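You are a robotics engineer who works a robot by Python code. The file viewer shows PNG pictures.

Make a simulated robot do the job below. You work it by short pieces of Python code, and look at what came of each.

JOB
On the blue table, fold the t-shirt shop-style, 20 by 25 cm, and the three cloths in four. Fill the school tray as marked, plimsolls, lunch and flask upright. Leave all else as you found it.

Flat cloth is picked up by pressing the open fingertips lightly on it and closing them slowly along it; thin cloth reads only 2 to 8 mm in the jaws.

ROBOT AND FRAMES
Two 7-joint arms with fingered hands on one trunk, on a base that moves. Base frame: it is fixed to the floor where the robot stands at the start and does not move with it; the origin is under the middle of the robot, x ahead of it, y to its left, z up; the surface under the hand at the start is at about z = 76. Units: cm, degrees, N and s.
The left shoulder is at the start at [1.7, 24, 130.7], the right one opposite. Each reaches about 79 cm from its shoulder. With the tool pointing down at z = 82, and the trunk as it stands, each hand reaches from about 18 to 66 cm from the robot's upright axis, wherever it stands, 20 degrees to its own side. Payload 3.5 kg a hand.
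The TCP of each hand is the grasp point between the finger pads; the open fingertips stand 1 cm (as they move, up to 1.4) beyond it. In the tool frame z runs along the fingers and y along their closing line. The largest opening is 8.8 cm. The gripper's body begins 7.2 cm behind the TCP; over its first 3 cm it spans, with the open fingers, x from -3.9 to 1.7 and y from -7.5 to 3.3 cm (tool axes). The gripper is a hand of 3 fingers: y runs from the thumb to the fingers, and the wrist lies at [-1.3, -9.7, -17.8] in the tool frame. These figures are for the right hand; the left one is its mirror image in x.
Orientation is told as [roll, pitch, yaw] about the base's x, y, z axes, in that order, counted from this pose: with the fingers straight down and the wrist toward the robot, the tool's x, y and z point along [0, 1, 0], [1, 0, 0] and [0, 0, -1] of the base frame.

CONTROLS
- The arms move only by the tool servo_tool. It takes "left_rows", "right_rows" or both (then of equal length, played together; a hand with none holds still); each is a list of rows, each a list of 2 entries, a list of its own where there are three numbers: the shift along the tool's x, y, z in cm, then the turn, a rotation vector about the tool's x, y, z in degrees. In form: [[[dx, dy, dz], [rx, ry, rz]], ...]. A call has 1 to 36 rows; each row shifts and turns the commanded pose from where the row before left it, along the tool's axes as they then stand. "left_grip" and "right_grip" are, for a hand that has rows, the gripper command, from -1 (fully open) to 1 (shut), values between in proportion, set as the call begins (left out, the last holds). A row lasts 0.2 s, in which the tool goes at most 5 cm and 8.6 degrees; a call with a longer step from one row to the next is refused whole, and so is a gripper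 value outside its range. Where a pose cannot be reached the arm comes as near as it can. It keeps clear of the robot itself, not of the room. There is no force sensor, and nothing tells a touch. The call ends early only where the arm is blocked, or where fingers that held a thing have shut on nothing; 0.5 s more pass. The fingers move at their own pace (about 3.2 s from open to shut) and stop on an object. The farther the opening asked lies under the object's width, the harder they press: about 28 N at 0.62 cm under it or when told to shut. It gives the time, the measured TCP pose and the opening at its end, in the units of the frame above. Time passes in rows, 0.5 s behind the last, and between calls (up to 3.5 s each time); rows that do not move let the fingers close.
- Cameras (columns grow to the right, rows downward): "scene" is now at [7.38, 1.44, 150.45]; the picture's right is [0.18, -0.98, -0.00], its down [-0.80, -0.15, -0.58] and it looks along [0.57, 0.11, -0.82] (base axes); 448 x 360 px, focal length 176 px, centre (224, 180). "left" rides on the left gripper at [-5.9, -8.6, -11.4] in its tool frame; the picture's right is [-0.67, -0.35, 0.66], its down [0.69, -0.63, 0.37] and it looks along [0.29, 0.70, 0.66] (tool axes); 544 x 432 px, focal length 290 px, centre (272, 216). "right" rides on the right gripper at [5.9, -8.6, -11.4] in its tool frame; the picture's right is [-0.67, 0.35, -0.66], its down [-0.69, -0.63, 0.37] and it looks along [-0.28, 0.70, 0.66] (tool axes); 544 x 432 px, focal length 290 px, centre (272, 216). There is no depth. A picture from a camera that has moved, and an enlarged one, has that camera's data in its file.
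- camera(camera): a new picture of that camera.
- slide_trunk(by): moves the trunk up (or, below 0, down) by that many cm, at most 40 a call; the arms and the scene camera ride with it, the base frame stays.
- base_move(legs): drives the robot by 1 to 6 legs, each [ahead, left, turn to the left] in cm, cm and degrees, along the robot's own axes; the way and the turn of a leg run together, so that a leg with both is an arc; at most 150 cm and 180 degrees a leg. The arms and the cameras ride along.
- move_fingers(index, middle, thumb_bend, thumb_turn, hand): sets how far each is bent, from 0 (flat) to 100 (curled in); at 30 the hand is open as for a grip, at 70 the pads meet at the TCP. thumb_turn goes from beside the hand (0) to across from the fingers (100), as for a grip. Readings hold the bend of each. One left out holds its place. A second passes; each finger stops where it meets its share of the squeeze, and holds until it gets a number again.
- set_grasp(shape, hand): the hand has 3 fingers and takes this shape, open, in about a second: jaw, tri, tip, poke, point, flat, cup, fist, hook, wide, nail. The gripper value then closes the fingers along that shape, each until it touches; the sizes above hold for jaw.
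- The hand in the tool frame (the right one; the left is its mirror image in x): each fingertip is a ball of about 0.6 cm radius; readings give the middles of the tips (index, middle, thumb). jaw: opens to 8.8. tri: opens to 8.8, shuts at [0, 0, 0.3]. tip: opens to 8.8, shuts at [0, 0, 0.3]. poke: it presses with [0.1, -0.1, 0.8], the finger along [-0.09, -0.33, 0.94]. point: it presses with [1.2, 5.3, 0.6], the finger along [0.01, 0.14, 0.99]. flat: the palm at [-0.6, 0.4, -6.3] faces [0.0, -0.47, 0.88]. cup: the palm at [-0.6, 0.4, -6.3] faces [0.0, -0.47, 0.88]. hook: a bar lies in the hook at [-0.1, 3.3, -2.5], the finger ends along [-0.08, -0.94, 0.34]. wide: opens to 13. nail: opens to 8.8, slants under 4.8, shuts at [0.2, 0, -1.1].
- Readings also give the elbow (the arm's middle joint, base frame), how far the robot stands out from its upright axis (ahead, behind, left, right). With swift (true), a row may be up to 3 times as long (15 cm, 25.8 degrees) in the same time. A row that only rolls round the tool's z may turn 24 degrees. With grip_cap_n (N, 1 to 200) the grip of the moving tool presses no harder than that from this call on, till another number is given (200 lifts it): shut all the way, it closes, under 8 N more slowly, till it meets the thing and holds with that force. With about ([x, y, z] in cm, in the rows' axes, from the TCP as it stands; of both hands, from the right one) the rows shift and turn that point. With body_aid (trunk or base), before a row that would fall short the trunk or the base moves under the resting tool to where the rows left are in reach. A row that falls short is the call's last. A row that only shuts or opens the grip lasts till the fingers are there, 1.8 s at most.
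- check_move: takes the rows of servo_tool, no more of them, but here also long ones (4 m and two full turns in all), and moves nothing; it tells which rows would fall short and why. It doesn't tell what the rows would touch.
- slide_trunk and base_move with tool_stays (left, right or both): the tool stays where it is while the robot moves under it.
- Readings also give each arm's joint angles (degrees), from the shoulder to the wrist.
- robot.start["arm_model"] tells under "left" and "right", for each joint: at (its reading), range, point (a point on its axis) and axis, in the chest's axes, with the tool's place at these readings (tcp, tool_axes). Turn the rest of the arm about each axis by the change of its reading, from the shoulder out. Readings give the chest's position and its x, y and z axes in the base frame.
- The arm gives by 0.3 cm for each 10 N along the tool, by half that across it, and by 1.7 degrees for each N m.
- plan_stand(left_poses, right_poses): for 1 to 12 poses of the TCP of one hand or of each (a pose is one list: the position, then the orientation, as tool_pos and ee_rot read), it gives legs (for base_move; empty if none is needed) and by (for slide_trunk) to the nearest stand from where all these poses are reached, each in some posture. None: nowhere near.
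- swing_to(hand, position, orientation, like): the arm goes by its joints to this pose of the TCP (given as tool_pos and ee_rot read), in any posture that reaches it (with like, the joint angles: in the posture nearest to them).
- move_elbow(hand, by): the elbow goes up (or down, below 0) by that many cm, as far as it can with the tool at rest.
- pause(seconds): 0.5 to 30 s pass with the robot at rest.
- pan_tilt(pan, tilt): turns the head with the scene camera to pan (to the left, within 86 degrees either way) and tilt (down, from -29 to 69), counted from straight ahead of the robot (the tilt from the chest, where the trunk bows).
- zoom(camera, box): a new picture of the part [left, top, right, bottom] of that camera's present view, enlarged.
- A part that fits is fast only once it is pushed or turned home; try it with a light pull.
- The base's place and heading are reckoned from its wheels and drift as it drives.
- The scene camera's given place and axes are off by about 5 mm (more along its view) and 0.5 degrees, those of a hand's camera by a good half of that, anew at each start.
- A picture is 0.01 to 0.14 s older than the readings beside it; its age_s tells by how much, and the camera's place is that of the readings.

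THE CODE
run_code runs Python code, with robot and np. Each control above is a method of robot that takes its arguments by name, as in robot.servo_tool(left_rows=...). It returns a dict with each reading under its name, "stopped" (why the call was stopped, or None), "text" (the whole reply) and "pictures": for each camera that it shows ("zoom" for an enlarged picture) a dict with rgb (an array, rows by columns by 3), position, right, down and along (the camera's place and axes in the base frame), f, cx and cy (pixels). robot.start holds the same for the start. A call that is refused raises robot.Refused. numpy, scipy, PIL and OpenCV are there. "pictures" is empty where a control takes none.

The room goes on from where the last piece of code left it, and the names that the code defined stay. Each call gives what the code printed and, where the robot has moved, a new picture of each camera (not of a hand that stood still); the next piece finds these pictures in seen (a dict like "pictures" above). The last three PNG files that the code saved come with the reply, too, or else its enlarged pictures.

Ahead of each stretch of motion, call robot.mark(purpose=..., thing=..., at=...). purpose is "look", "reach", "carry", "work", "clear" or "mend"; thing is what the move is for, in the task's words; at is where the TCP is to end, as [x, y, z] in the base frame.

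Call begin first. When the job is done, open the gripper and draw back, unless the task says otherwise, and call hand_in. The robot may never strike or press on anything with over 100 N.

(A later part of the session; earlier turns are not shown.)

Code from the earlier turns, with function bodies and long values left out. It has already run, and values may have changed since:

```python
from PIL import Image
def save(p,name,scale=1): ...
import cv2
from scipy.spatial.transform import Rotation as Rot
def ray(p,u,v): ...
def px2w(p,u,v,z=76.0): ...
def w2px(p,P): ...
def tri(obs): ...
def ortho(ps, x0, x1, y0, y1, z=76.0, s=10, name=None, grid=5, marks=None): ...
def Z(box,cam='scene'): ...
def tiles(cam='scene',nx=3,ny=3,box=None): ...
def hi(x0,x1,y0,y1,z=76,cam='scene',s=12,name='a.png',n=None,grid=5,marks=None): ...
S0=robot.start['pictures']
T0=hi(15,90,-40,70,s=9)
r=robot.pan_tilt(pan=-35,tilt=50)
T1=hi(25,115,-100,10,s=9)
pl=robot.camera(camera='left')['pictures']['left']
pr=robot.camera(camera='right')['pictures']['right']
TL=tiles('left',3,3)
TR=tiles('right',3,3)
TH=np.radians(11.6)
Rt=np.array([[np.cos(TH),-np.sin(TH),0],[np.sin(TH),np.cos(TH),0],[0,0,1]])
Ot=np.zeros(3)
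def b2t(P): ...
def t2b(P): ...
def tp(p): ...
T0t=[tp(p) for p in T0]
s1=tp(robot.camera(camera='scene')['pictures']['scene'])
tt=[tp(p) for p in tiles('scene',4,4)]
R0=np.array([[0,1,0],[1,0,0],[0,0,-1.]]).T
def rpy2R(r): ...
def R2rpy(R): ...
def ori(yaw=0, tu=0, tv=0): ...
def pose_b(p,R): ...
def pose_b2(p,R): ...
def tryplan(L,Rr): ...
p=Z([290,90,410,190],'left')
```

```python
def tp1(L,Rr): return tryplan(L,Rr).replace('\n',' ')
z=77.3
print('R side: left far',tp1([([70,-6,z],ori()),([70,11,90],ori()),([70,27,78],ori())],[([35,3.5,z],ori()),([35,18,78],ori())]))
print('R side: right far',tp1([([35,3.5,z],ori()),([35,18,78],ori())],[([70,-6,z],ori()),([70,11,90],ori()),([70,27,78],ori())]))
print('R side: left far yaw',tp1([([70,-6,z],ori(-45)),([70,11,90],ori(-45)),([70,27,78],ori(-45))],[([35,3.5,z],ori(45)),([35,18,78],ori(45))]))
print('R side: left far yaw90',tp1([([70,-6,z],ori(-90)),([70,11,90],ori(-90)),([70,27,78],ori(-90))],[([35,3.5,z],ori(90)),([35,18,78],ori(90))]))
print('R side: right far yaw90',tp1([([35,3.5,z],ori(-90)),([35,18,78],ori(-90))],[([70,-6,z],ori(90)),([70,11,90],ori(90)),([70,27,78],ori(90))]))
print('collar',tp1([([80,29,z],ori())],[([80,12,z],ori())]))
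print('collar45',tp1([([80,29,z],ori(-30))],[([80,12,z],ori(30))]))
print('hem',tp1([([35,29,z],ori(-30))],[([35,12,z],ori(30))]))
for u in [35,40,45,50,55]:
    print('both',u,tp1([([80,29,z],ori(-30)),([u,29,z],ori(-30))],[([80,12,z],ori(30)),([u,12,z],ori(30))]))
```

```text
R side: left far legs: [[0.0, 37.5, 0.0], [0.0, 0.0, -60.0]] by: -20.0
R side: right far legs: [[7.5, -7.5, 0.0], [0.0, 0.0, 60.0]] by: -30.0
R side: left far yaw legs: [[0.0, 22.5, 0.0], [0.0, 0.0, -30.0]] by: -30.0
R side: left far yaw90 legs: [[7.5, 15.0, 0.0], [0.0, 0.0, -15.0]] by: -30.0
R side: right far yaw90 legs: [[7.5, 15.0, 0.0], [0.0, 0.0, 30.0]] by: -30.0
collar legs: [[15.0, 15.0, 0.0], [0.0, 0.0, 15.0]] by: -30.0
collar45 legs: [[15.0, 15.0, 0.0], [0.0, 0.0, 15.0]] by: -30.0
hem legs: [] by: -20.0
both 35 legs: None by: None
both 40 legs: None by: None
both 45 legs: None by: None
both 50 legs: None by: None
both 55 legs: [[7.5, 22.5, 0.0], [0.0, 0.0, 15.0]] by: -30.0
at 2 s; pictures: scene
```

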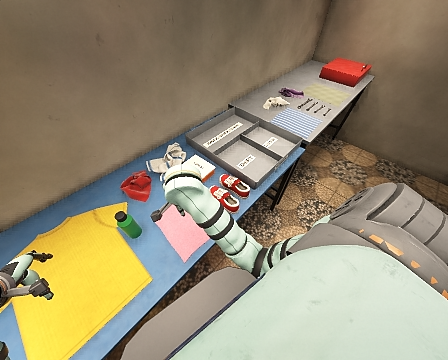

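```python
from scipy.optimize import least_squares
AM=robot.start['arm_model']
def _rot(a,t):
    K=np.array([[0,-a[2],a[1]],[a[2],0,-a[0]],[-a[1],a[0],0]]); return np.eye(3)+np.sin(t)*K+(1-np.cos(t))*K@K
AX={h:[np.array(a)/np.linalg.norm(a) for a in AM[h]['axis']] for h in AM}
PT={h:np.array(AM[h]['point']) for h in AM}
def fk(h,q):
    m=AM[h];R=np.eye(3);t=np.zeros(3);pts=[];axs=[]
    for i in range(7):
        a=AX[h][i];p=PT[h][i]
        pts.append(R@p+t);axs.append(R@a)
        Ri=_rot(a,np.radians(q[i]-m['at'][i])); t=t+R@(p-Ri@p); R=R@Ri
    return R@np.array(m['tcp'])+t, R@np.array(m['tool_axes']).T, np.array(pts),np.array(axs)
def ik(h,p,R,q0,it=60):
    rg=np.array(AM[h]['range']);q=np.array(q0,float); mid=rg.mean(1); hw=(rg[:,1]-rg[:,0])/2
    for k in range(it):
        pp,RR,pts,axs=fk(h,q)
        e=np.r_[p-pp,20*Rot.from_matrix(R@RR.T).as_rotvec()]
        if np.linalg.norm(e)<0.02 and k>3: break
        J=np.r_[np.cross(axs,pp-pts).T,20*axs.T]
        n=np.linalg.norm(e); e=e*min(1,8/max(n,1e-9))
        g=-0.1*((q-mid)/hw)**9
        W=np.ones(7)
        for _ in range(3):
            Jw=J*W; Jp=Jw.T@np.linalg.inv(Jw@Jw.T+1.0*np.eye(6))
            dq=Jp@e+W*((np.eye(7)-Jp@Jw)@g)
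            qn=q+np.degrees(dq); bad=((qn<rg[:,0]+2)|(qn>rg[:,1]-2))&(W>0)
            if not bad.any(): break
            W[bad]=0
        q=np.clip(qn,rg[:,0]+2,rg[:,1]-2)
    pp,RR,pts,axs=fk(h,q)
    return q,np.linalg.norm(p-pp),np.degrees(Rot.from_matrix(R@RR.T).magnitude()),pts
def chest_t(u,v,hd,cx,cz,bow):
    Rz=Rot.from_euler('z',hd,degrees=True).as_matrix()
    return np.array([u,v,0])+Rz@np.array([cx,0,cz]), Rz@Rot.from_euler('y',bow,degrees=True).as_matrix()
def evalpath(h,wps,ch,q0=None,verbose=True):
    c,Rc=ch; q=np.array(AM[h]['at'] if q0 is None else q0); out=[]
    for p,R in wps:
        q,e,er,pts=ik(h,Rc.T@(np.array(p)-c),Rc.T@R,q)
        out.append((e,er,q,Rc@pts[3]+c,Rc@pts[5]+c))
        if verbose: print(h,np.round(p,1),'err %.1f %.0f'%(e,er),'q',np.round(q).astype(int),'elb',np.round(Rc@pts[3]+c).astype(int),'wr',np.round(Rc@pts[5]+c).astype(int))
    return out
ch=chest_t(3,20.8,0,0,108,8)
for nm,yl,yr in [('yaw0',0,0),('45',-45,45),('90',-90,90)]:
    print(nm)
    evalpath('left',[([60,10,90],ori(yl)),([70,-6,77.3],ori(yl)),([70,11,90],ori(yl,0,-20)),([70,27,78],ori(yl,0,-45))],ch)
    evalpath('right',[([35,3.5,77.3],ori(yr)),([35,18,78],ori(yr,0,-30))],ch)
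    evalpath('right',[([60,-6,90],ori(yr)),([70,-6,77.3],ori(yr)),([70,11,90],ori(yr,0,-20)),([70,27,78],ori(yr,0,-30))],ch)
    evalpath('left',[([35,3.5,77.3],ori(yl)),([35,18,78],ori(yl,0,-45))],ch)
```

```text
yaw0
left [60 10 90] err 0.0 0 q [  73  -12  -20   63   34 -115   81] elb [33 31 96] wr [ 50  11 108]
left [70.  -6.  77.3] err 10.3 17 q [ 79 -12 -50  37  27 -62  86] elb [33 29 98] wr [50  7 95]
left [70 11 90] err 0.0 0 q [ 86   2 -33  37  53 -72  69] elb [ 37  35 103] wr [ 60  18 106]
left [70 27 78] err 0.0 0 q [ 56  21 -25  53  77 -49  38] elb [33 49 91] wr [60 40 90]
right [35.   3.5 77.3] err 6.5 14 q [  12   -6  -13  125   32 -135   57] elb [11  1 78] wr [35  6 94]
right [35 18 78] err 0.0 0 q [  11  -14  -51  114   -2 -144   71] elb [10  7 79] wr [25 26 94]
right [60 -6 90] err 0.0 0 q [  50    9   18  100   51 -132   44] elb [30 -5 87] wr [ 50  -7 108]
right [70.  -6.  77.3] err 0.0 0 q [ 53  18   4  61  37 -82  27] elb [32 -8 90] wr [60 -7 95]
right [70 11 90] err 0.0 0 q [  74    1   -7   55   20 -107   49] elb [36  4 97] wr [ 60  16 107]
right [70 27 78] err 3.9 10 q [ 84  -6 -61  28  40 -82  72] elb [ 35  11 100] wr [55 30 95]
left [35.   3.5 77.3] err 0.0 0 q [  45  -16  -63   91   44 -141  128] elb [23 32 85] wr [25  5 95]
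left [35 18 78] err 0.0 0 q [ 33  38 -65 134  20 -74 128] elb [22 60 85] wr [25 31 90]
45
left [60 10 90] err 0.0 0 q [  72   -3  -19   66   58 -100   31] elb [35 35 96] wr [ 54  18 108]
left [70.  -6.  77.3] err 10.3 16 q [ 77  -6 -52  42  44 -45  33] elb [34 32 97] wr [52 10 95]
left [70 11 90] err 0.0 0 q [ 89   5 -35  23  94 -56  -8] elb [ 38  36 105] wr [ 64  24 104]
left [70 27 78] err 0.7 2 q [ 66  15 -11  21 124 -65 -48] elb [36 46 95] wr [63 45 86]
right [35.   3.5 77.3] err 0.0 0 q [   3   -9    7  140   76 -140   12] elb [ 7  1 78] wr [29 -4 95]
right [35 18 78] err 0.0 0 q [  10  -18  -38  122   24 -145   28] elb [10  8 80] wr [29 20 97]
right [60 -6 90] err 0.0 0 q [  53   17   22   86   87 -140   14] elb [32 -9 90] wr [ 54 -14 108]
right [70.  -6.  77.3] err 0.0 0 q [ 66  19  24  34  55 -88 -34] elb [36 -8 96] wr [ 64 -14  95]
right [70 11 90] err 0.0 0 q [  80    3    9   45   39 -105   -1] elb [ 38   3 101] wr [ 64  10 109]
right [70 27 78] err 3.8 9 q [ 81  -3 -41  32  48 -74  15] elb [ 36   8 100] wr [58 25 97]
left [35.   3.5 77.3] err 0.0 0 q [  32  -12  -51  102   34 -108   54] elb [19 35 82] wr [29 11 95]
left [35 18 78] err 0.0 0 q [ 14  34 -44 125  48 -32  27] elb [13 60 82] wr [29 36 85]
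90
left [60 10 90] err 0.0 0 q [  86   -4   -8   35   83 -103  -24] elb [ 37  33 103] wr [ 61  20 108]
left [70.  -6.  77.3] err 11.4 22 q [ 77  -8 -37  35  71 -51 -34] elb [34 32 97] wr [55 12 95]
left [70 11 90] err 3.5 9 q [ 90  14 -61  28 145 -63 -57] elb [ 39  40 105] wr [ 65  27 103]
left [70 27 78] err 4.2 12 q [ 68  19 -32  19 153 -83 -82] elb [36 47 96] wr [63 46 87]
right [35.   3.5 77.3] err 0.0 0 q [  14   30   -7  126  112 -125   -4] elb [ 14 -18  82] wr [36 -6 95]
right [35 18 78] err 0.0 0 q [  52   21  -52  115  105 -137   45] elb [31 -8 88] wr [36 19 98]
right [60 -6 90] err 0.0 0 q [  64   30    8   59  124 -153  -11] elb [ 35 -13  97] wr [ 61 -16 108]
right [70.  -6.  77.3] err 3.7 11 q [  82    9   90   36    4 -112  -82] elb [ 38  -3 100] wr [ 64 -14  96]
right [70 11 90] err 2.1 6 q [ 101    0   90   22  -21 -106  -57] elb [ 38   5 109] wr [ 67   7 110]
right [70 27 78] err 5.9 16 q [ 95 -19  90  22 -41 -78 -57] elb [ 35  13 103] wr [61 23 99]
left [35.   3.5 77.3] err 0.0 0 q [  40   -8  -43   95   68 -104    9] elb [24 36 83] wr [36 13 95]
left [35 18 78] err 0.0 0 q [ 12  17 -25 110 109 -72 -47] elb [12 52 79] wr [36 37 84]
at 2 s; pictures: none, as the robot has not moved
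```

```python
from PIL import ImageDraw
def overlay(p,polys,name,scale=2,col=(255,0,255)):
    im=Image.fromarray(p['rgb'].astype(np.uint8)).resize((p['rgb'].shape[1]*scale,p['rgb'].shape[0]*scale),Image.LANCZOS)
    d=ImageDraw.Draw(im)
    for P in polys:
        uv=w2px(p,np.array(P,float))*scale
        if len(uv)==1: d.ellipse([uv[0,0]-3,uv[0,1]-3,uv[0,0]+3,uv[0,1]+3],outline=col)
        else: d.line([tuple(a) for a in uv],fill=col,width=1)
    if name: im.save(name)
    return im
def circ(c,r,z): return [[c[0]+r*np.cos(a),c[1]+r*np.sin(a),z] for a in np.linspace(0,2*np.pi,40)]
def rect(u0,u1,v0,v1,z): return [[u0,v0,z],[u1,v0,z],[u1,v1,z],[u0,v1,z],[u0,v0,z]]
zl=tp(Z([350,45,510,175],'left')); zr=tp(Z([20,40,180,170],'right'))
def tangents(p):
    hsv=cv2.cvtColor(p['rgb'].astype(np.uint8),cv2.COLOR_RGB2HSV)
    m=(hsv[...,0]>40)&(hsv[...,0]<85)&(hsv[...,1]>110)&(hsv[...,2]>25)
    m=cv2.morphologyEx(m.astype(np.uint8),cv2.MORPH_OPEN,np.ones((3,3)))
    vv,uu=np.nonzero(m); o=p['position']
    d=p['along'][None]+np.outer((uu+.5-p['cx'])/p['f'],p['right'])+np.outer((vv+.5-p['cy'])/p['f'],p['down'])
    a=np.arctan2(d[:,1],d[:,0]); return o,np.percentile(a,0.2),np.percentile(a,99.8)
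(o1,a1,b1),(o2,a2,b2)=tangents(zl),tangents(zr)
m1,m2=(a1+b1)/2,(a2+b2)/2
t=np.linalg.solve(np.array([[np.cos(m1),-np.cos(m2)],[np.sin(m1),-np.sin(m2)]]),(o2-o1)[:2])
FL=o1[:2]+t[0]*np.array([np.cos(m1),np.sin(m1)]); print(FL,t[0]*np.sin((b1-a1)/2),t[1]*np.sin((b2-a2)/2))
pol=[circ(FL,2.8,76),circ(FL,2.8,87),circ(FL,1.8,91.5)]
a=overlay(zl,pol,None,1);b=overlay(zr,pol,None,1)
im=Image.new('RGB',(a.width*2,a.height));im.paste(a,(0,0));im.paste(b,(a.width,0));im.save('a.png')
zt=tp(Z([180,95,310,200]))
overlay(zt,[rect(30.7,87,-56,-102,76),rect(30.7,87,-56,-102,82)],'b.png',2)
```

```text
[54.22875363 -2.54523088] 2.7094461896733013 2.680834600700935
at 2 s; pictures: a.png, b.png
```

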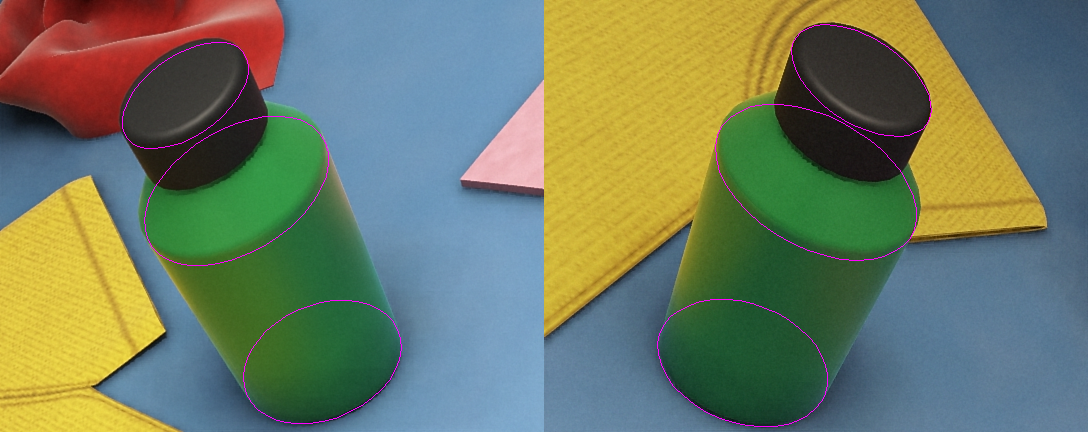

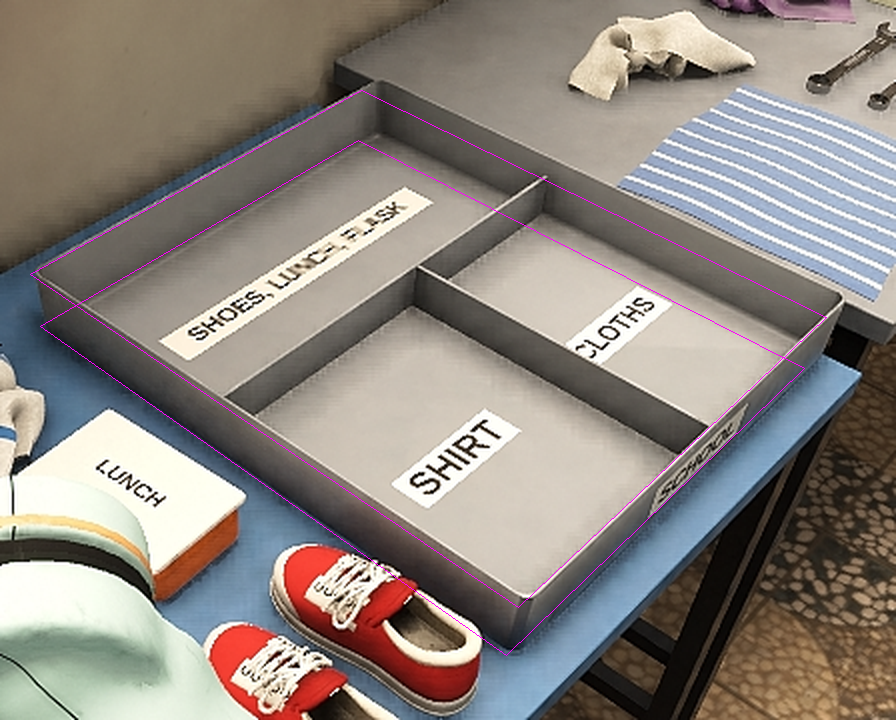

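```python
from scipy.interpolate import PchipInterpolator
from scipy.spatial.transform import Slerp
LAST=dict(robot.start); CMD={}
def meas(h,r=None):
    r=r or LAST
    return b2t(r[h+'_tool_pos']), Rt.T@rpy2R(r[h+'_ee_rot'])
def sync(hs=('left','right')):
    for h in hs: CMD[h]=meas(h)
def g_of(w): return float(np.clip(1-2*w/8.8,-1,1))
def status(r=None,hs=('left','right')):
    r=r or LAST
    if r.get('stopped'): print('STOPPED:',r['stopped'])
    for h in hs:
        p,R=meas(h,r); d=p-CMD[h][0] if h in CMD else 0
        print(h,'p',np.round(p,2),'dev',np.round(d,2),'rdev %.1f'%np.degrees(Rot.from_matrix(R@CMD[h][1].T).magnitude()),'w',r[h+'_gripper_width'],'q',np.round(r[h+'_joint angles']).astype(int),'elb',np.round(b2t(r[h+'_elbow'])).astype(int))
        print('    tips',np.round([p+R@np.array(t) for t in r[h+'_fingertips']],2).tolist(),'bend',r[h+'_bend'])
def body():
    r=LAST; x,y,hd=r['robot x, y, heading']; A=np.array(r['chest axes'])
    print('base(t)',np.round(b2t([x,y,0])[:2],1),'hd %.1f'%(hd-np.degrees(TH)),'chest',np.round(b2t(r['chest position']),1),'bow %.1f'%np.degrees(-np.arcsin(A[0,2])),'trunk',r['trunk travel left (down, up)'],'out',r['stands out'],'head',r['head pan, tilt'],'t',r['clock'])
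def chest_now(): return b2t(LAST['chest position']), Rt.T@np.array(LAST['chest axes']).T
def upd(r):
    for k,v in r.items():
        if k!='pictures': LAST[k]=v
    return r
def plan(paths,v=4.0,w=7.5,ease=True,start=None):
    # paths: {hand:[(p,R),...]} equal lengths; v,w per row (scalar or per segment)
    start=start or CMD
    K=len(next(iter(paths.values())))
    W={h:[start[h]]+[(np.array(p,float),R) for p,R in paths[h]] for h in paths}
    vs=np.broadcast_to(v,K); cost=np.zeros(K)
    for h in W:
        for i in range(K):
            cost[i]=max(cost[i],np.linalg.norm(W[h][i+1][0]-W[h][i][0])/vs[i],np.degrees(Rot.from_matrix(W[h][i+1][1]@W[h][i][1].T).magnitude())/w,0.05)
    S=np.r_[0,np.cumsum(cost)]
    F={h:(PchipInterpolator(S,np.array([a[0] for a in W[h]])),Slerp(S,Rot.from_matrix([a[1] for a in W[h]]))) for h in W}
    n=max(1,int(np.ceil(S[-1]+(1.0 if ease else 0))))
    while True:
        st=np.ones(n)
        if ease and n>=3: st[0]=0.55;st[-1]=0.45
        s=np.minimum(np.cumsum(st)/st.sum()*S[-1],S[-1])
        out={h:[(F[h][0](x),F[h][1](x).as_matrix()) for x in s] for h in W}
        ok=True
        for h in W:
            for row in torows(start[h],out[h]):
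                if np.linalg.norm(row[0])>4.95 or np.linalg.norm(row[1])>8.5: ok=False
        if ok: return out
        n+=1
def torows(st,poses):
    p,R=st; rows=[]
    for p2,R2 in poses:
        rows.append([[float(a) for a in R.T@(np.array(p2)-p)],[float(a) for a in Rot.from_matrix(R.T@R2).as_rotvec(degrees=True)]]); p,R=np.array(p2),R2
    return rows
def check(tr,full=False):
    n=len(next(iter(tr.values()))); idx=list(range(n)) if n<=36 else sorted(set(np.linspace(0,n-1,36).round().astype(int)))
    r=robot.check_move(**{h+'_rows':torows(CMD[h],[tr[h][i] for i in idx]) for h in tr})
    t=r['text']; ok='fall short' not in t or 'no row' in t
    if full or not ok: print(n,'rows:',t)
    return ok
def play(tr,lg=None,rg=None,show=True,**kw):
    n=len(next(iter(tr.values())))
    for i in range(0,n,36):
        a={h+'_rows':torows(CMD[h],tr[h][i:i+36]) for h in tr}
        if lg is not None: a['left_grip']=lg
        if rg is not None: a['right_grip']=rg
        r=upd(robot.servo_tool(**a,**kw))
        for h in tr: CMD[h]=(np.array(tr[h][i:i+36][-1][0],float),tr[h][i:i+36][-1][1])
        if r['stopped']:
            print(r['text'][:600]); status(r,list(tr)); sync(list(tr)); raise RuntimeError('stopped: '+str(r['stopped']))
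    if show: status(r,list(tr))
    return r
def go(L=None,R=None,lg=None,rg=None,v=4.0,w=7.5,dry=False,show=True,ease=True,hold=0,**kw):
    paths={}
    if L: paths['left']=L
    if R: paths['right']=R
    tr=plan(paths,v,w,ease)
    for h in tr: tr[h]=tr[h]+[tr[h][-1]]*hold
    ok=check(tr,dry)
    if dry: return tr
    if not ok: raise RuntimeError('not reachable')
    return play(tr,lg,rg,show,**kw)
def grip(lg=None,rg=None,n=1,**kw):
    tr={}
    if lg is not None: tr['left']=[CMD['left']]*n
    if rg is not None: tr['right']=[CMD['right']]*n
    return play(tr,lg,rg,**kw)
def mark(purpose,thing,p): robot.mark(purpose=purpose,thing=thing,at=[round(float(a),1) for a in t2b(p)])
def side(psi,dip):
    a,d=np.radians(psi),np.radians(dip)
    z=np.array([np.cos(a)*np.cos(d),np.sin(a)*np.cos(d),-np.sin(d)]); y=np.array([np.sin(a),-np.cos(a),0]); return np.array([np.cross(y,z),y,z]).T
upd(r if 'right_tool_pos' in r else robot.start); sync(); status(); body()
Rf=side(45,42); zf=Rf[:,2]; gp=np.array([FL[0],FL[1],84.8])+0.5*zf
wps=[(gp-10*zf,Rf),(gp,Rf)]
evalpath('right',wps+[(gp+[0,0,12],Rf)],chest_now(),LAST['right_joint angles'])
go(R=wps,v=[4,2.5],dry=True);
evalpath('right',[([60,-60,97],side(40,42)),([79,-62,85],side(30,42))],chest_t(3,-38,0,0,110,5),LAST['right_joint angles'])
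evalpath('right',[([60,-60,97],side(40,42)),([79,-62,85],side(30,42))],chest_t(3,-38,-15,0,110,5),LAST['right_joint angles']);
```

```text
left p [ 42.25  16.28 102.23] dev [0. 0. 0.] rdev 0.0 w 8.78 q [   5   12   -1  133   52 -124   54] elb [ 13  28 102]
    tips [[46.95, 14.82, 102.0], [47.34, 16.11, 101.87], [37.31, 17.37, 102.19]] bend [30.0, 30.0, 30.0, 97.0]
right p [ 36.7  -17.18 102.7 ] dev [0. 0. 0.] rdev 0.0 w 8.78 q [  12   -6  -21  125   29 -127   61] elb [  6 -21 102]
    tips [[41.55, -17.7, 102.38], [41.4, -19.12, 102.49], [31.85, -16.23, 102.66]] bend [30.0, 30.0, 30.0, 97.0]
base(t) [ 0.3 -0.1] hd -11.7 chest [ -2.3   0.5 130.7] bow 1.0 trunk [-38.1, 7.4] out [46.0, 23.0, 36.0, 30.0] head [-35.0, 50.1] t 1.5
right [49.2 -7.5 91.2] err 0.0 0 q [ 11  -8 -25  84 -13 -49 102] elb [  5 -20 102] wr [ 32 -11 102]
right [54.5 -2.3 84.5] err 0.0 0 q [ 29 -17 -19  43 -46 -30 128] elb [ 13 -16 106] wr [38 -5 95]
right [54.5 -2.3 96.5] err 0.0 0 q [ 24 -16 -23  75 -15 -56 107] elb [ 11 -16 105] wr [ 38  -5 107]
13 rows: every row is in reach
right fingertips at the last pose, as now bent (base frame): [[58.1, 6.4, 84.9], [57.7, 5.6, 83.8], [49.6, 11.5, 84.6]]
right [ 60 -60  97] err 0.0 0 q [  38   -7   17  119   24 -108   89] elb [ 25 -57  86] wr [ 43 -62 108]
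right [ 79 -62  85] err 0.0 0 q [ 56   8  10  52  -3 -55 101] elb [ 33 -62  93] wr [ 62 -61  96]
right [ 60 -60  97] err 0.0 0 q [ 44 -11   4 103  21 -98  90] elb [ 22 -59  88] wr [ 43 -62 108]
right [ 79 -62  85] err 2.6 2 q [ 84  12 -87  27  47 -35 143] elb [ 32 -66 104] wr [ 59 -61  96]
at 2 s; pictures: scene
```

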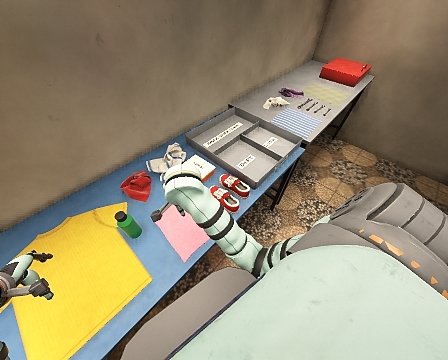

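```python
mark('reach','flask',gp)
go(R=wps,v=[4,2.5]);
```

```text
right p [54.39 -2.24 84.73] dev [-0.1   0.04  0.26] rdev 0.3 w 8.78 q [ 36  -5 -51  47 -22 -44 149] elb [ 16 -21 107]
    tips [[58.22, -5.27, 84.86], [57.58, -6.1, 83.87], [50.88, 1.25, 84.68]] bend [30.0, 30.0, 30.0, 97.0]
at 5 s; pictures: scene, right
```

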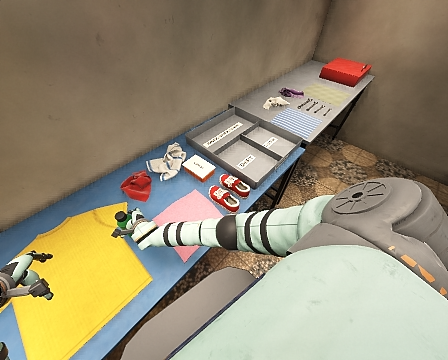

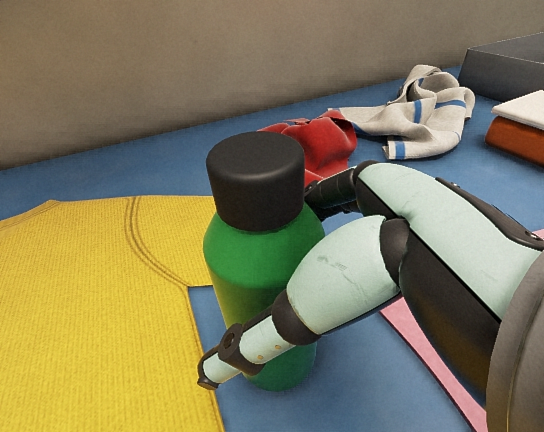

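```python
def hit(u0,u1,v0,v1,z=76,cam='scene',s=12,name='a.png',grid=5,marks=None,cell=80):
    p=tp(robot.camera(camera=cam)['pictures'][cam])
    H,W=p['rgb'].shape[:2]
    G=np.array([[x,y,z] for x in np.linspace(u0,u1,12) for y in np.linspace(v0,v1,12)])
    G=G[(G-p['position'])@p['along']>1]
    uv=w2px(p,G)
    box=[max(0,uv[:,0].min()-2),max(0,uv[:,1].min()-2),min(W,uv[:,0].max()+2),min(H,uv[:,1].max()+2)]
    if cam!='scene': cell=cell*2.5
    nx=max(1,int(np.ceil((box[2]-box[0])/(cell*1.24))));ny=max(1,int(np.ceil((box[3]-box[1])/cell)))
    ts=[p]+[tp(q) for q in tiles(cam,nx,ny,box)]
    ortho(ts,u0,u1,v0,v1,z,s,name,grid,marks)
    return ts
V_mid1=hit(25,97,-62,0,s=13)
V_r1=[tp(Z([240,50,500,190],'right'))]; save(V_r1[0],'b.png',2)
grip(rg=1,n=2,grip_cap_n=25)
```

```text
right p [54.37 -2.23 84.71] dev [-0.12  0.05  0.24] rdev 0.3 w 4.29 q [ 36  -5 -51  47 -22 -44 149] elb [ 16 -21 107]
    tips [[56.81, -3.85, 84.91], [56.29, -4.73, 83.74], [52.35, 0.02, 84.58]] bend [49.0, 47.0, 55.0, 100.0]
at 8 s; pictures: scene, right, a.png, b.png
```

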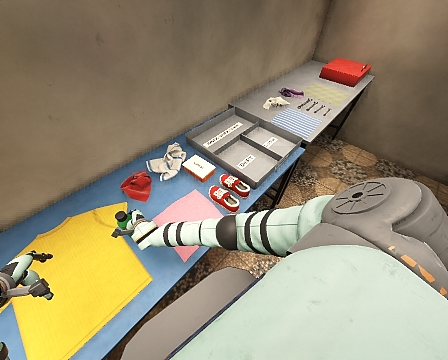

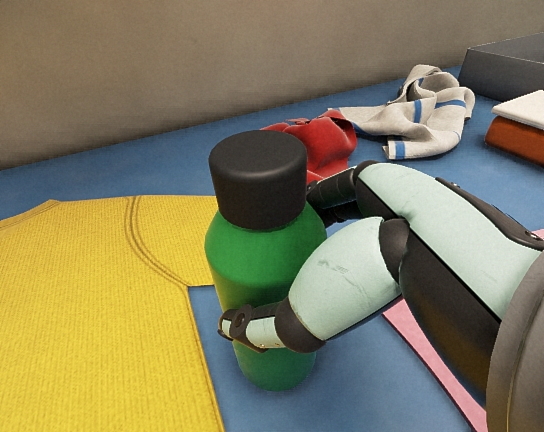

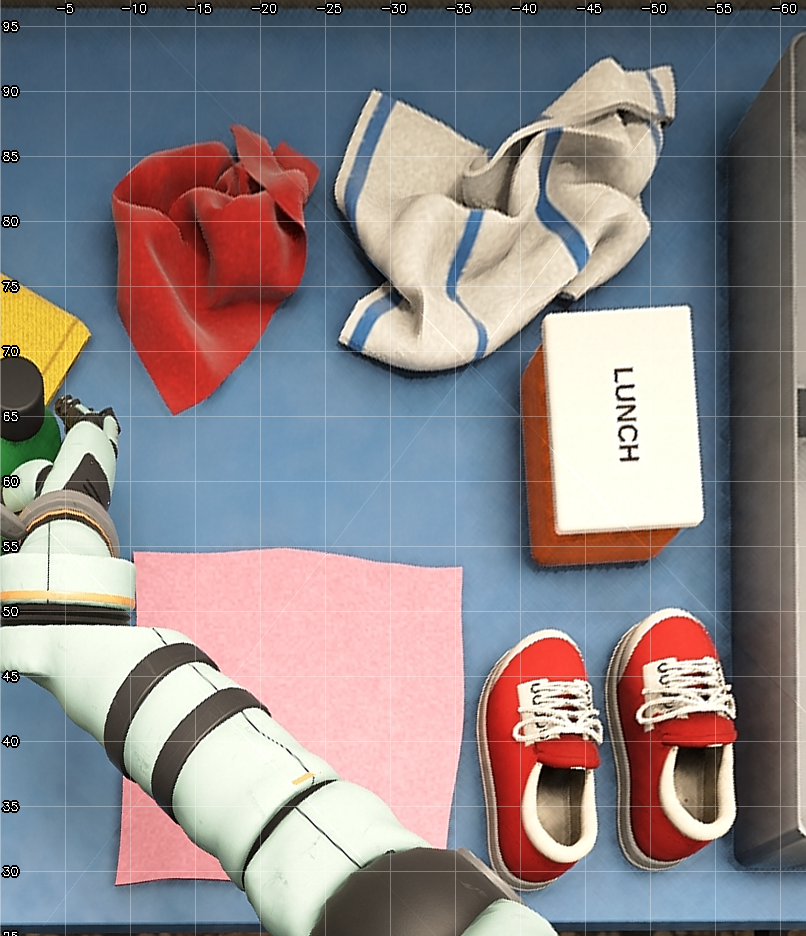

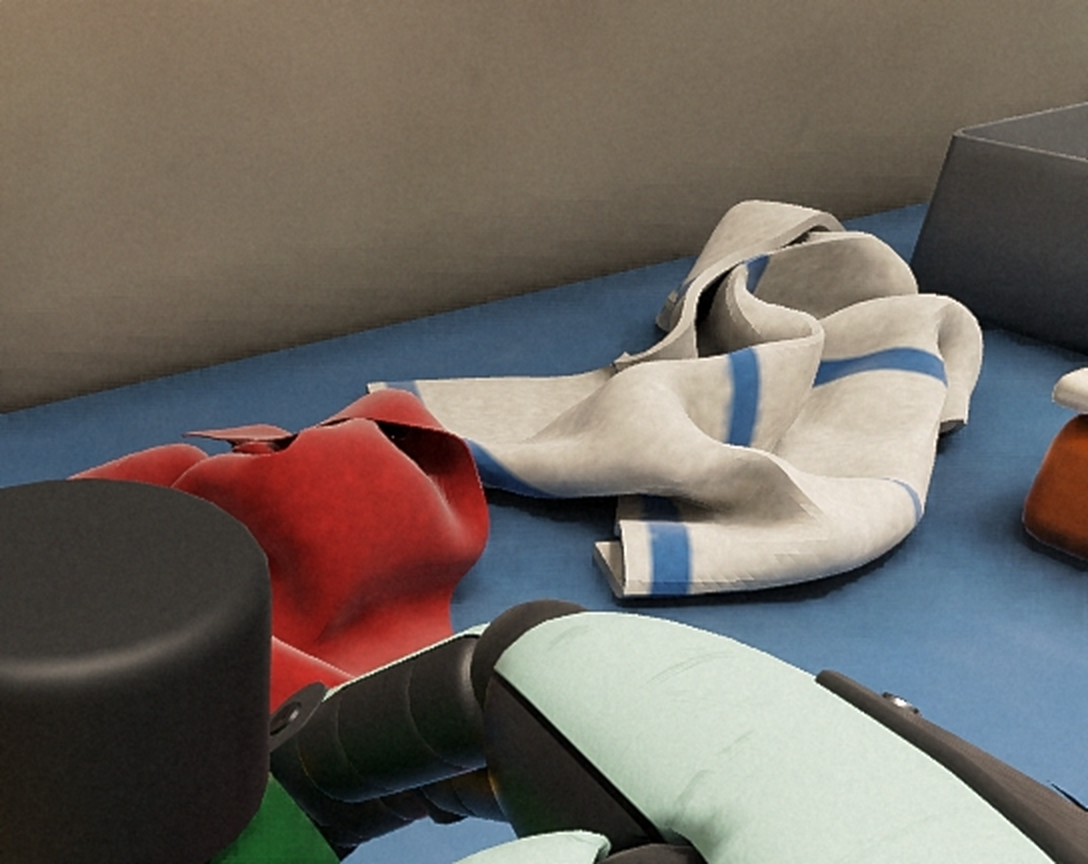

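```python
def drive(u,v,hd,**kw):
    x,y,h0=LAST['robot x, y, heading']; tgt=t2b([u,v,0])[:2]; th=np.radians(hd+np.degrees(TH)-h0)
    a=np.radians(h0)+th/2; d=tgt-np.array([x,y]); k=np.sinc(th/2/np.pi)
    leg=[float((np.cos(a)*d[0]+np.sin(a)*d[1])/k),float((-np.sin(a)*d[0]+np.cos(a)*d[1])/k),float(np.degrees(th))]
    r=upd(robot.base_move(legs=[leg],**kw)); 
    if r['stopped']: print('STOPPED',r['stopped'],r['text'][:300])
    sync(); body(); return r
def trunk(by,**kw):
    r=upd(robot.slide_trunk(by=by,**kw))
    if r['stopped']: print('STOPPED',r['stopped'],r['text'][:300])
    sync(); body(); return r
def head(pan,tilt):
    r=upd(robot.pan_tilt(pan=pan,tilt=tilt)); return r
FLOFF=np.array([FL[0],FL[1],76])-meas('right')[0]; print(FLOFF)
mark('carry','flask',[79,-63,85])
go(R=[(gp+[0,0,4],Rf),(gp+[-1,-3,12],Rf)],v=3)
pf=robot.camera(camera='right')['pictures']['right']; save(pf,'a.png')
print(LAST['right_gripper_width'])
```

```text
[-0.14366484 -0.31661917 -8.71      ]
right p [53.34 -5.38 96.71] dev [-0.15 -0.09  0.24] rdev 0.4 w 4.27 q [ 34   7 -47  84   5 -69 134] elb [ 15 -27 106]
    tips [[55.78, -6.99, 96.91], [55.26, -7.88, 95.74], [51.31, -3.13, 96.59]] bend [49.0, 47.0, 55.0, 100.0]
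4.27
at 9 s; pictures: scene, right, a.png
```

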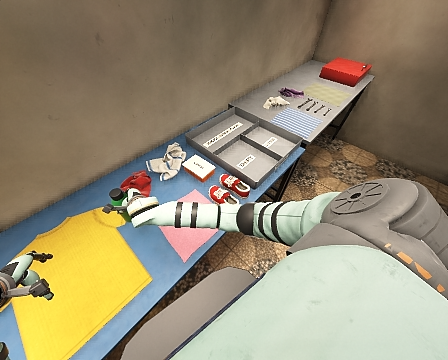

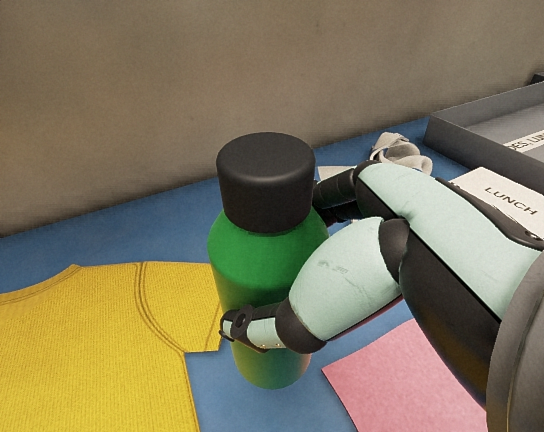

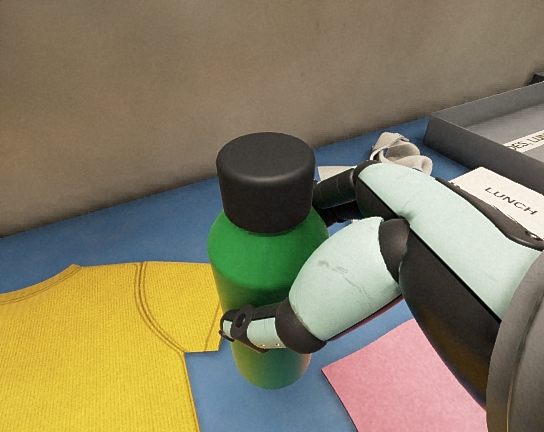

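```python
drive(3,-36,0)
head(0,55)
status()
trunk(-18,tool_stays='right')
status()
```

```text
base(t) [  3.2 -37.4] hd 0.7 chest [  0.8 -37.6 130.6] bow 1.0 trunk [-38.1, 7.4] out [57.0, 23.0, 36.0, 31.0] head [-35.0, 50.1] t 12.1
left p [ 40.85 -12.64 102.21] dev [-0.01  0.1  -0.03] rdev 0.0 w 8.78 q [   5   12   -1  133   52 -124   54] elb [ 10  -7 102]
    tips [[45.76, -13.06, 101.98], [45.86, -11.72, 101.85], [35.79, -12.62, 102.17]] bend [30.0, 30.0, 30.0, 97.0]
right p [ 56.28 -31.31  96.71] dev [-0.01  0.1   0.01] rdev 0.0 w 4.21 q [ 34   7 -47  84   4 -69 135] elb [ 23 -61 106]
    tips [[59.01, -32.37, 96.92], [58.7, -33.34, 95.75], [53.88, -29.48, 96.67]] bend [49.0, 47.0, 55.0, 99.0]
base(t) [  3.2 -37.4] hd 0.7 chest [  5.5 -37.4 112.2] bow 10.0 trunk [-20.1, 25.4] out [57.0, 23.0, 32.0, 31.0] head [-0.1, 54.9] t 16.6
left p [ 40.84 -12.68  84.25] dev [0. 0. 0.] rdev 0.0 w 8.78 q [   8    4    5  144   54 -133   51] elb [ 11 -11  82]
    tips [[45.75, -13.1, 84.01], [45.85, -11.76, 83.88], [35.78, -12.66, 84.22]] bend [30.0, 30.0, 30.0, 97.0]
right p [ 56.32 -31.28  96.78] dev [0. 0. 0.] rdev 0.0 w 4.19 q [  45   -3  -29  112   22 -111  127] elb [ 29 -55  88]
    tips [[59.05, -32.35, 96.99], [58.72, -33.25, 95.95], [53.94, -29.56, 96.58]] bend [49.0, 47.0, 55.0, 100.0]
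at 17 s; pictures: scene, right, left
```

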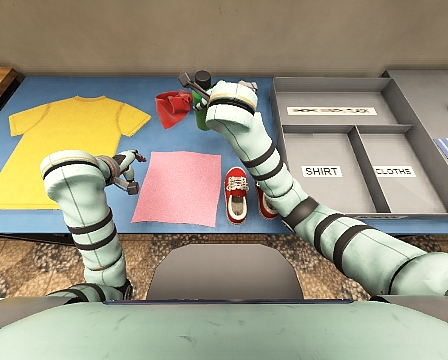

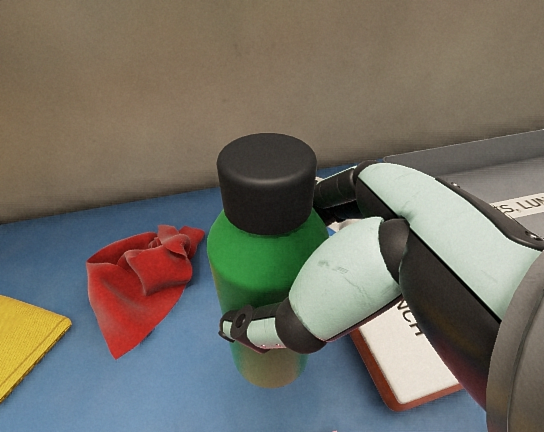

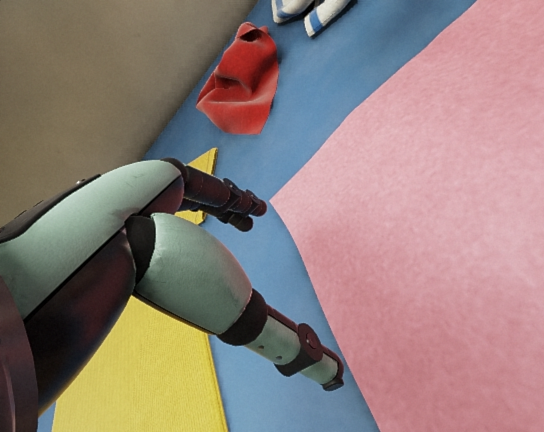

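```python
V2=hit(20,100,-110,60,s=7)
V2b=hit(50,100,-110,-45,s=14,z=82,name='b.png')
```

```text
at 17 s; pictures: a.png, b.png
```

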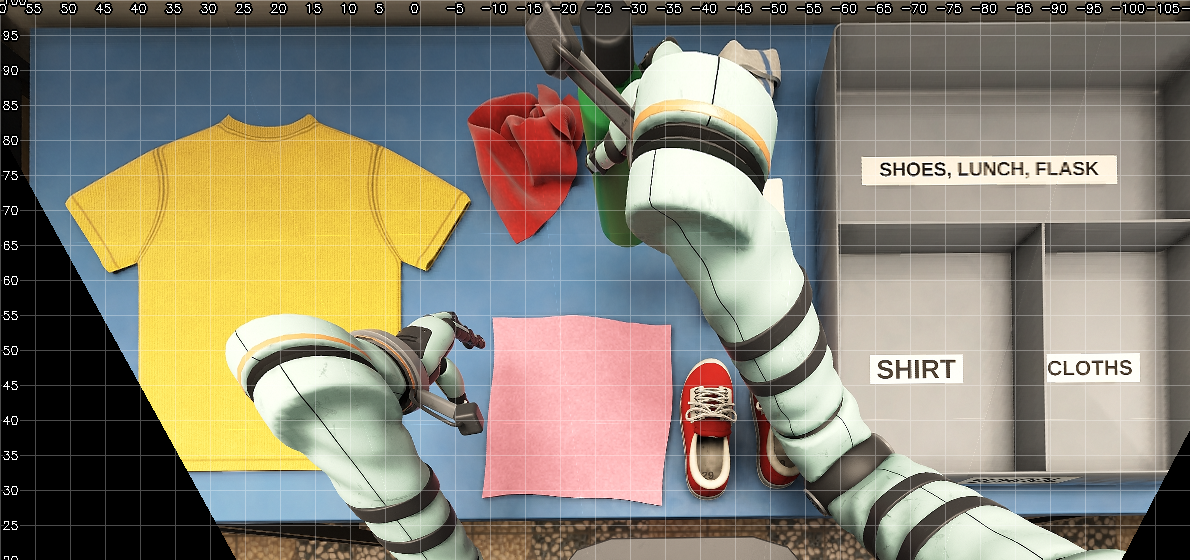

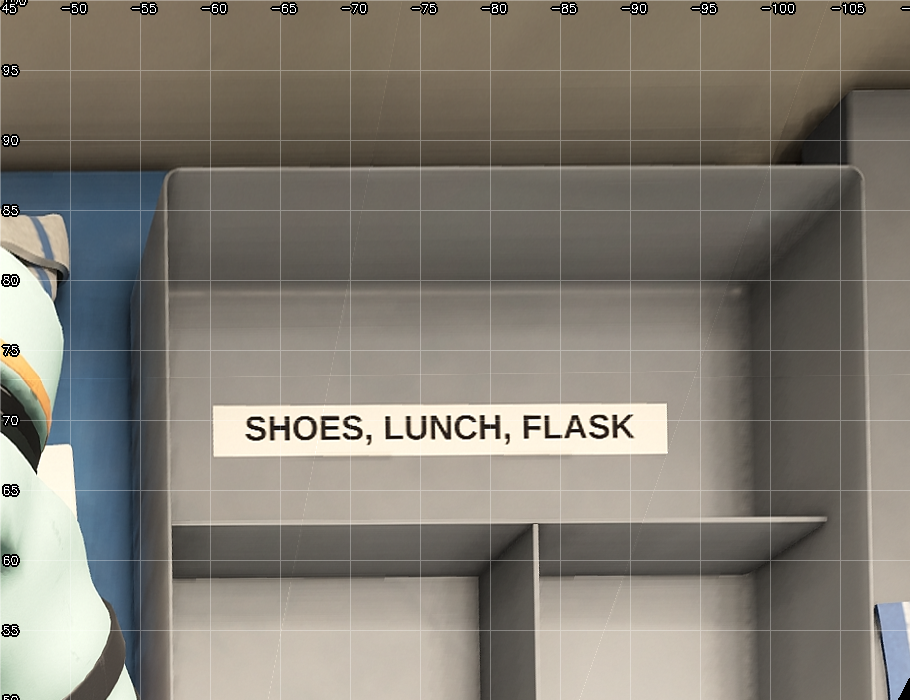

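```python
Rp=side(32,42)
fp=np.array([79.5,-62.6,85.0])
wps=[([68,-44,96.5],side(40,42)),(fp+[-1,1,9.5],Rp),(fp+[0,0,2],Rp),(fp,Rp)]
evalpath('right',wps,chest_now(),LAST['right_joint angles'])
mark('carry','flask',fp)
go(R=wps,v=[4,4,3,1.2]);
```

```text
right [ 68.  -44.   96.5] err 0.0 0 q [  51    7  -17   98   20 -103  127] elb [ 33 -60  91] wr [ 51 -46 107]
right [ 78.5 -61.6  94.5] err 0.0 0 q [ 57  25  -9  74  24 -77 116] elb [ 36 -69  96] wr [ 61 -61 105]
right [ 79.5 -62.6  87. ] err 0.0 0 q [ 54  25 -13  63  17 -62 116] elb [ 35 -69  94] wr [ 62 -62  98]
right [ 79.5 -62.6  85. ] err 0.0 0 q [ 54  24 -14  61  15 -58 116] elb [ 34 -68  94] wr [ 62 -62  96]
right p [ 79.48 -62.66  85.32] dev [-0.02 -0.06  0.32] rdev 0.3 w 4.16 q [ 55  29 -23  61  19 -58 123] elb [ 35 -70  95]
    tips [[81.55, -64.76, 85.48], [80.8, -65.47, 84.5], [78.22, -59.95, 85.47]] bend [49.0, 47.0, 55.0, 98.0]
at 20 s; pictures: scene, right
```

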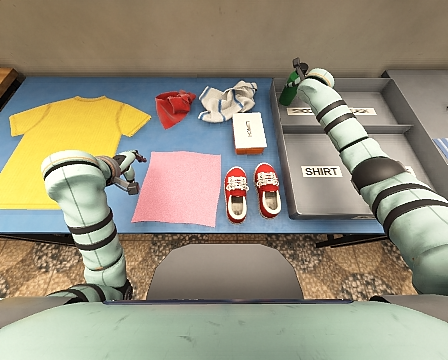

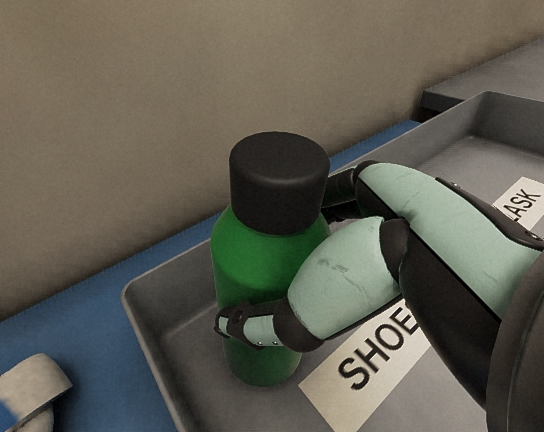

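```python
zr=tp(Z([150,115,400,400],'right')); zs=tp(Z([262,52,337,112]))
c=np.array([79.3,-62.9])
pol=[circ(c,2.7,76.4),circ(c,2.7,87.4),circ(c,1.8,92.1)]
overlay(zr,pol,'a.png',2); overlay(zs,pol,'b.png',2)
V_mid2=hit(25,97,-62,0,s=13,name='c.png')
```

```text
at 20 s; pictures: a.png, b.png, c.png
```

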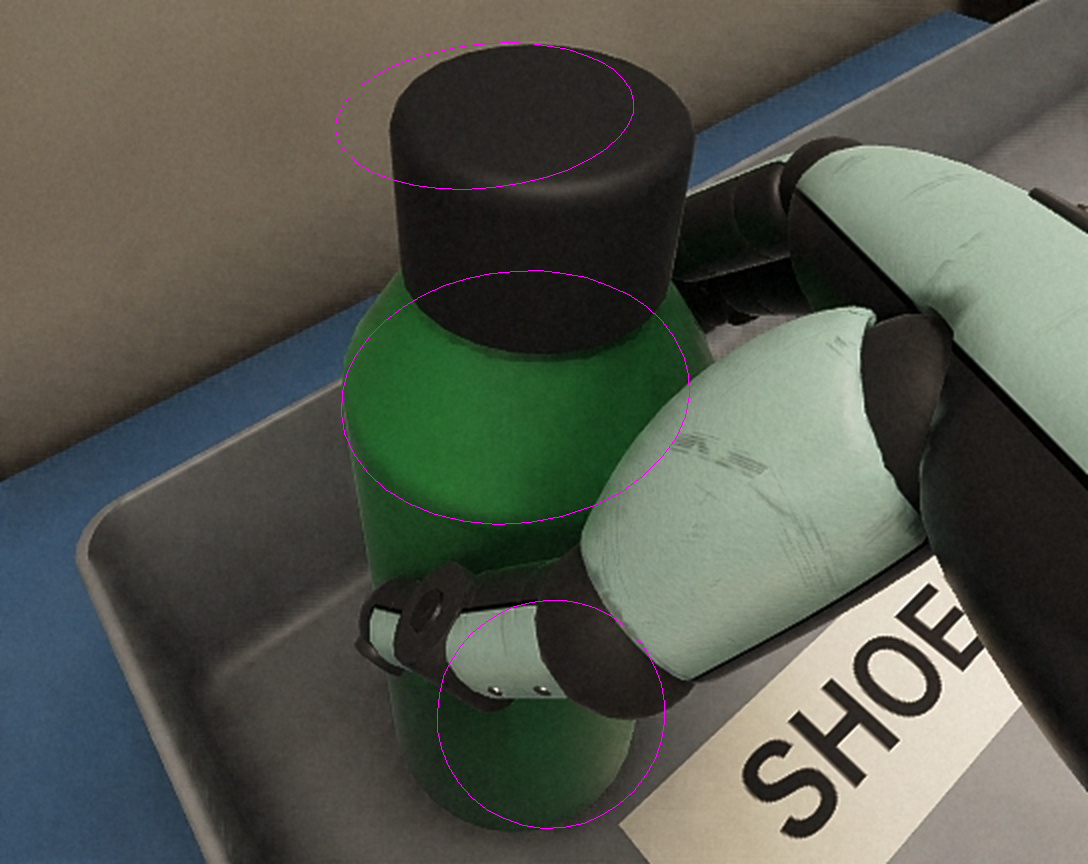

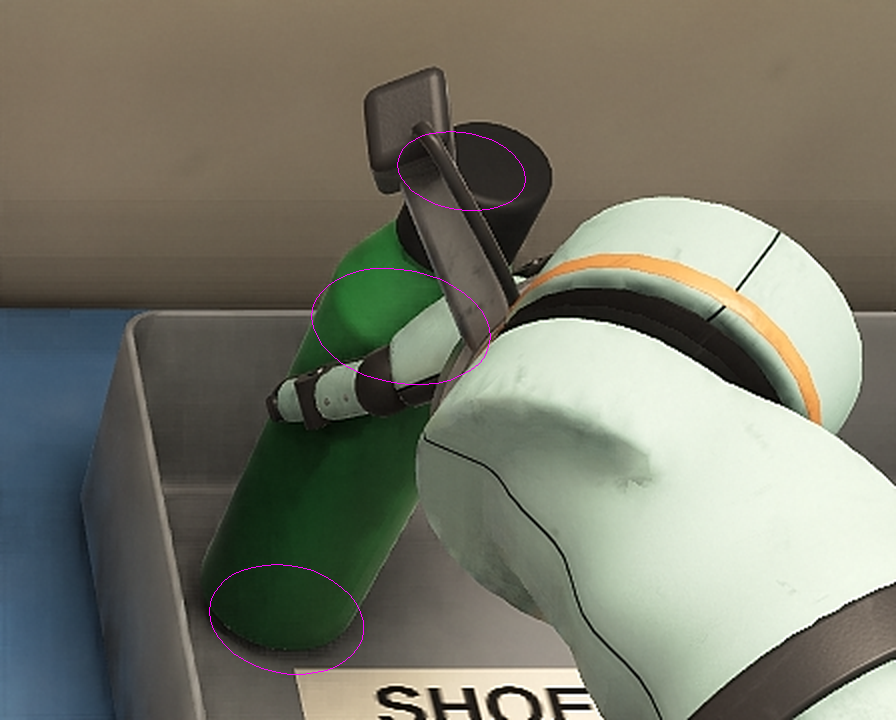

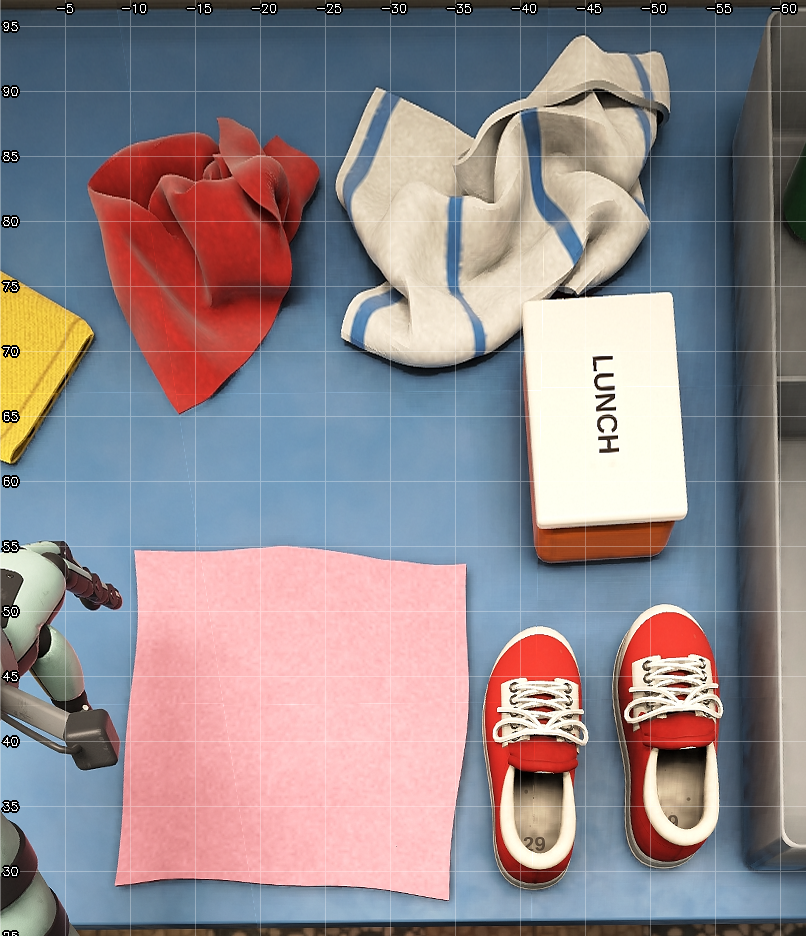

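```python
mark('clear','flask',fp-9*Rp[:,2])
go(R=[(fp+[0.3,0.4,0],Rp)],rg=-1,v=0.1,hold=2,ease=False)
zs=tp(Z([262,52,337,112])); save(zs,'a.png')
def chest_at(u,v,hd): return chest_t(u,v,hd,2.3,112.2,10)
q0={'left':[50,25,-20,70,40,-80,50],'right':[50,25,-20,70,40,-80,50]}
for st in [(2.5,26,10),(3,26,0),(3,29,5)]:
    print(st); ch=chest_at(*st)
    evalpath('right',[([69,-4.8,77.3],ori(-31)),([69,10.8,90],ori(0,0,-15)),([69,26.4,78.2],ori(31,0,-35))],ch,q0['right'])
    evalpath('left',[([36,3.6,77.3],ori(-15)),([36,18,78],ori(15,0,-35))],ch,[30,-10,-50,100,34,-108,90])
```

```text
right p [ 79.68 -62.2   84.96] dev [-0.12 -0.   -0.04] rdev 0.2 w 8.29 q [ 56  28 -23  61  18 -59 124] elb [ 35 -70  95]
    tips [[82.63, -66.03, 85.25], [81.9, -66.47, 84.1], [77.04, -57.81, 84.93]] bend [30.0, 31.0, 34.0, 97.0]
(2.5, 26, 10)
right [69.  -4.8 77.3] err 0.0 0 q [ 37  34  -4  78  35 -93  76] elb [32 -8 91] wr [60 -1 95]
right [69.  10.8 90. ] err 0.0 0 q [  54   27  -13   88   47 -120   64] elb [38 -1 94] wr [ 59  14 108]
right [69.  26.4 78.2] err 0.0 0 q [ 71   9 -40  44  41 -93  38] elb [40 12 99] wr [61 32 96]
left [36.   3.6 77.3] err 0.0 0 q [ 87 -20 -91  72  62 -94 124] elb [ 30  35 102] wr [27  7 95]
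left [36 18 78] err 0.0 0 q [ 66  16 -89 115  40 -95 163] elb [31 55 95] wr [26 27 93]
(3, 26, 0)
right [69.  -4.8 77.3] err 0.0 0 q [ 49  26 -13  67  31 -88  73] elb [32 -7 92] wr [60 -1 95]
right [69.  10.8 90. ] err 0.0 0 q [  63   17  -20   76   41 -111   59] elb [37  0 97] wr [ 59  14 108]
right [69.  26.4 78.2] err 0.9 2 q [ 89  -2 -82  23  72 -70  35] elb [ 38  14 105] wr [60 31 96]
left [36.   3.6 77.3] err 0.0 0 q [  47  -18  -66   81   30 -114  105] elb [25 35 89] wr [27  7 95]
left [36 18 78] err 0.0 0 q [  23   11  -59  122   22 -103  126] elb [18 53 83] wr [26 27 93]
(3, 29, 5)
right [69.  -4.8 77.3] err 0.0 0 q [ 42  33  -7  72  35 -89  72] elb [32 -6 92] wr [60 -1 95]
right [69.  10.8 90. ] err 0.0 0 q [  56   25  -15   85   46 -115   60] elb [37  0 95] wr [ 59  14 108]
right [69.  26.4 78.2] err 0.0 0 q [ 72   7 -41  42  40 -90  34] elb [39 13 99] wr [61 32 96]
left [36.   3.6 77.3] err 4.3 6 q [  73  -18  -79   70   52 -107  122] elb [30 38 97] wr [29  9 95]
left [36 18 78] err 0.0 0 q [  50   13  -78  114   35 -103  153] elb [28 56 89] wr [26 27 93]
at 22 s; pictures: scene, right, a.png
```

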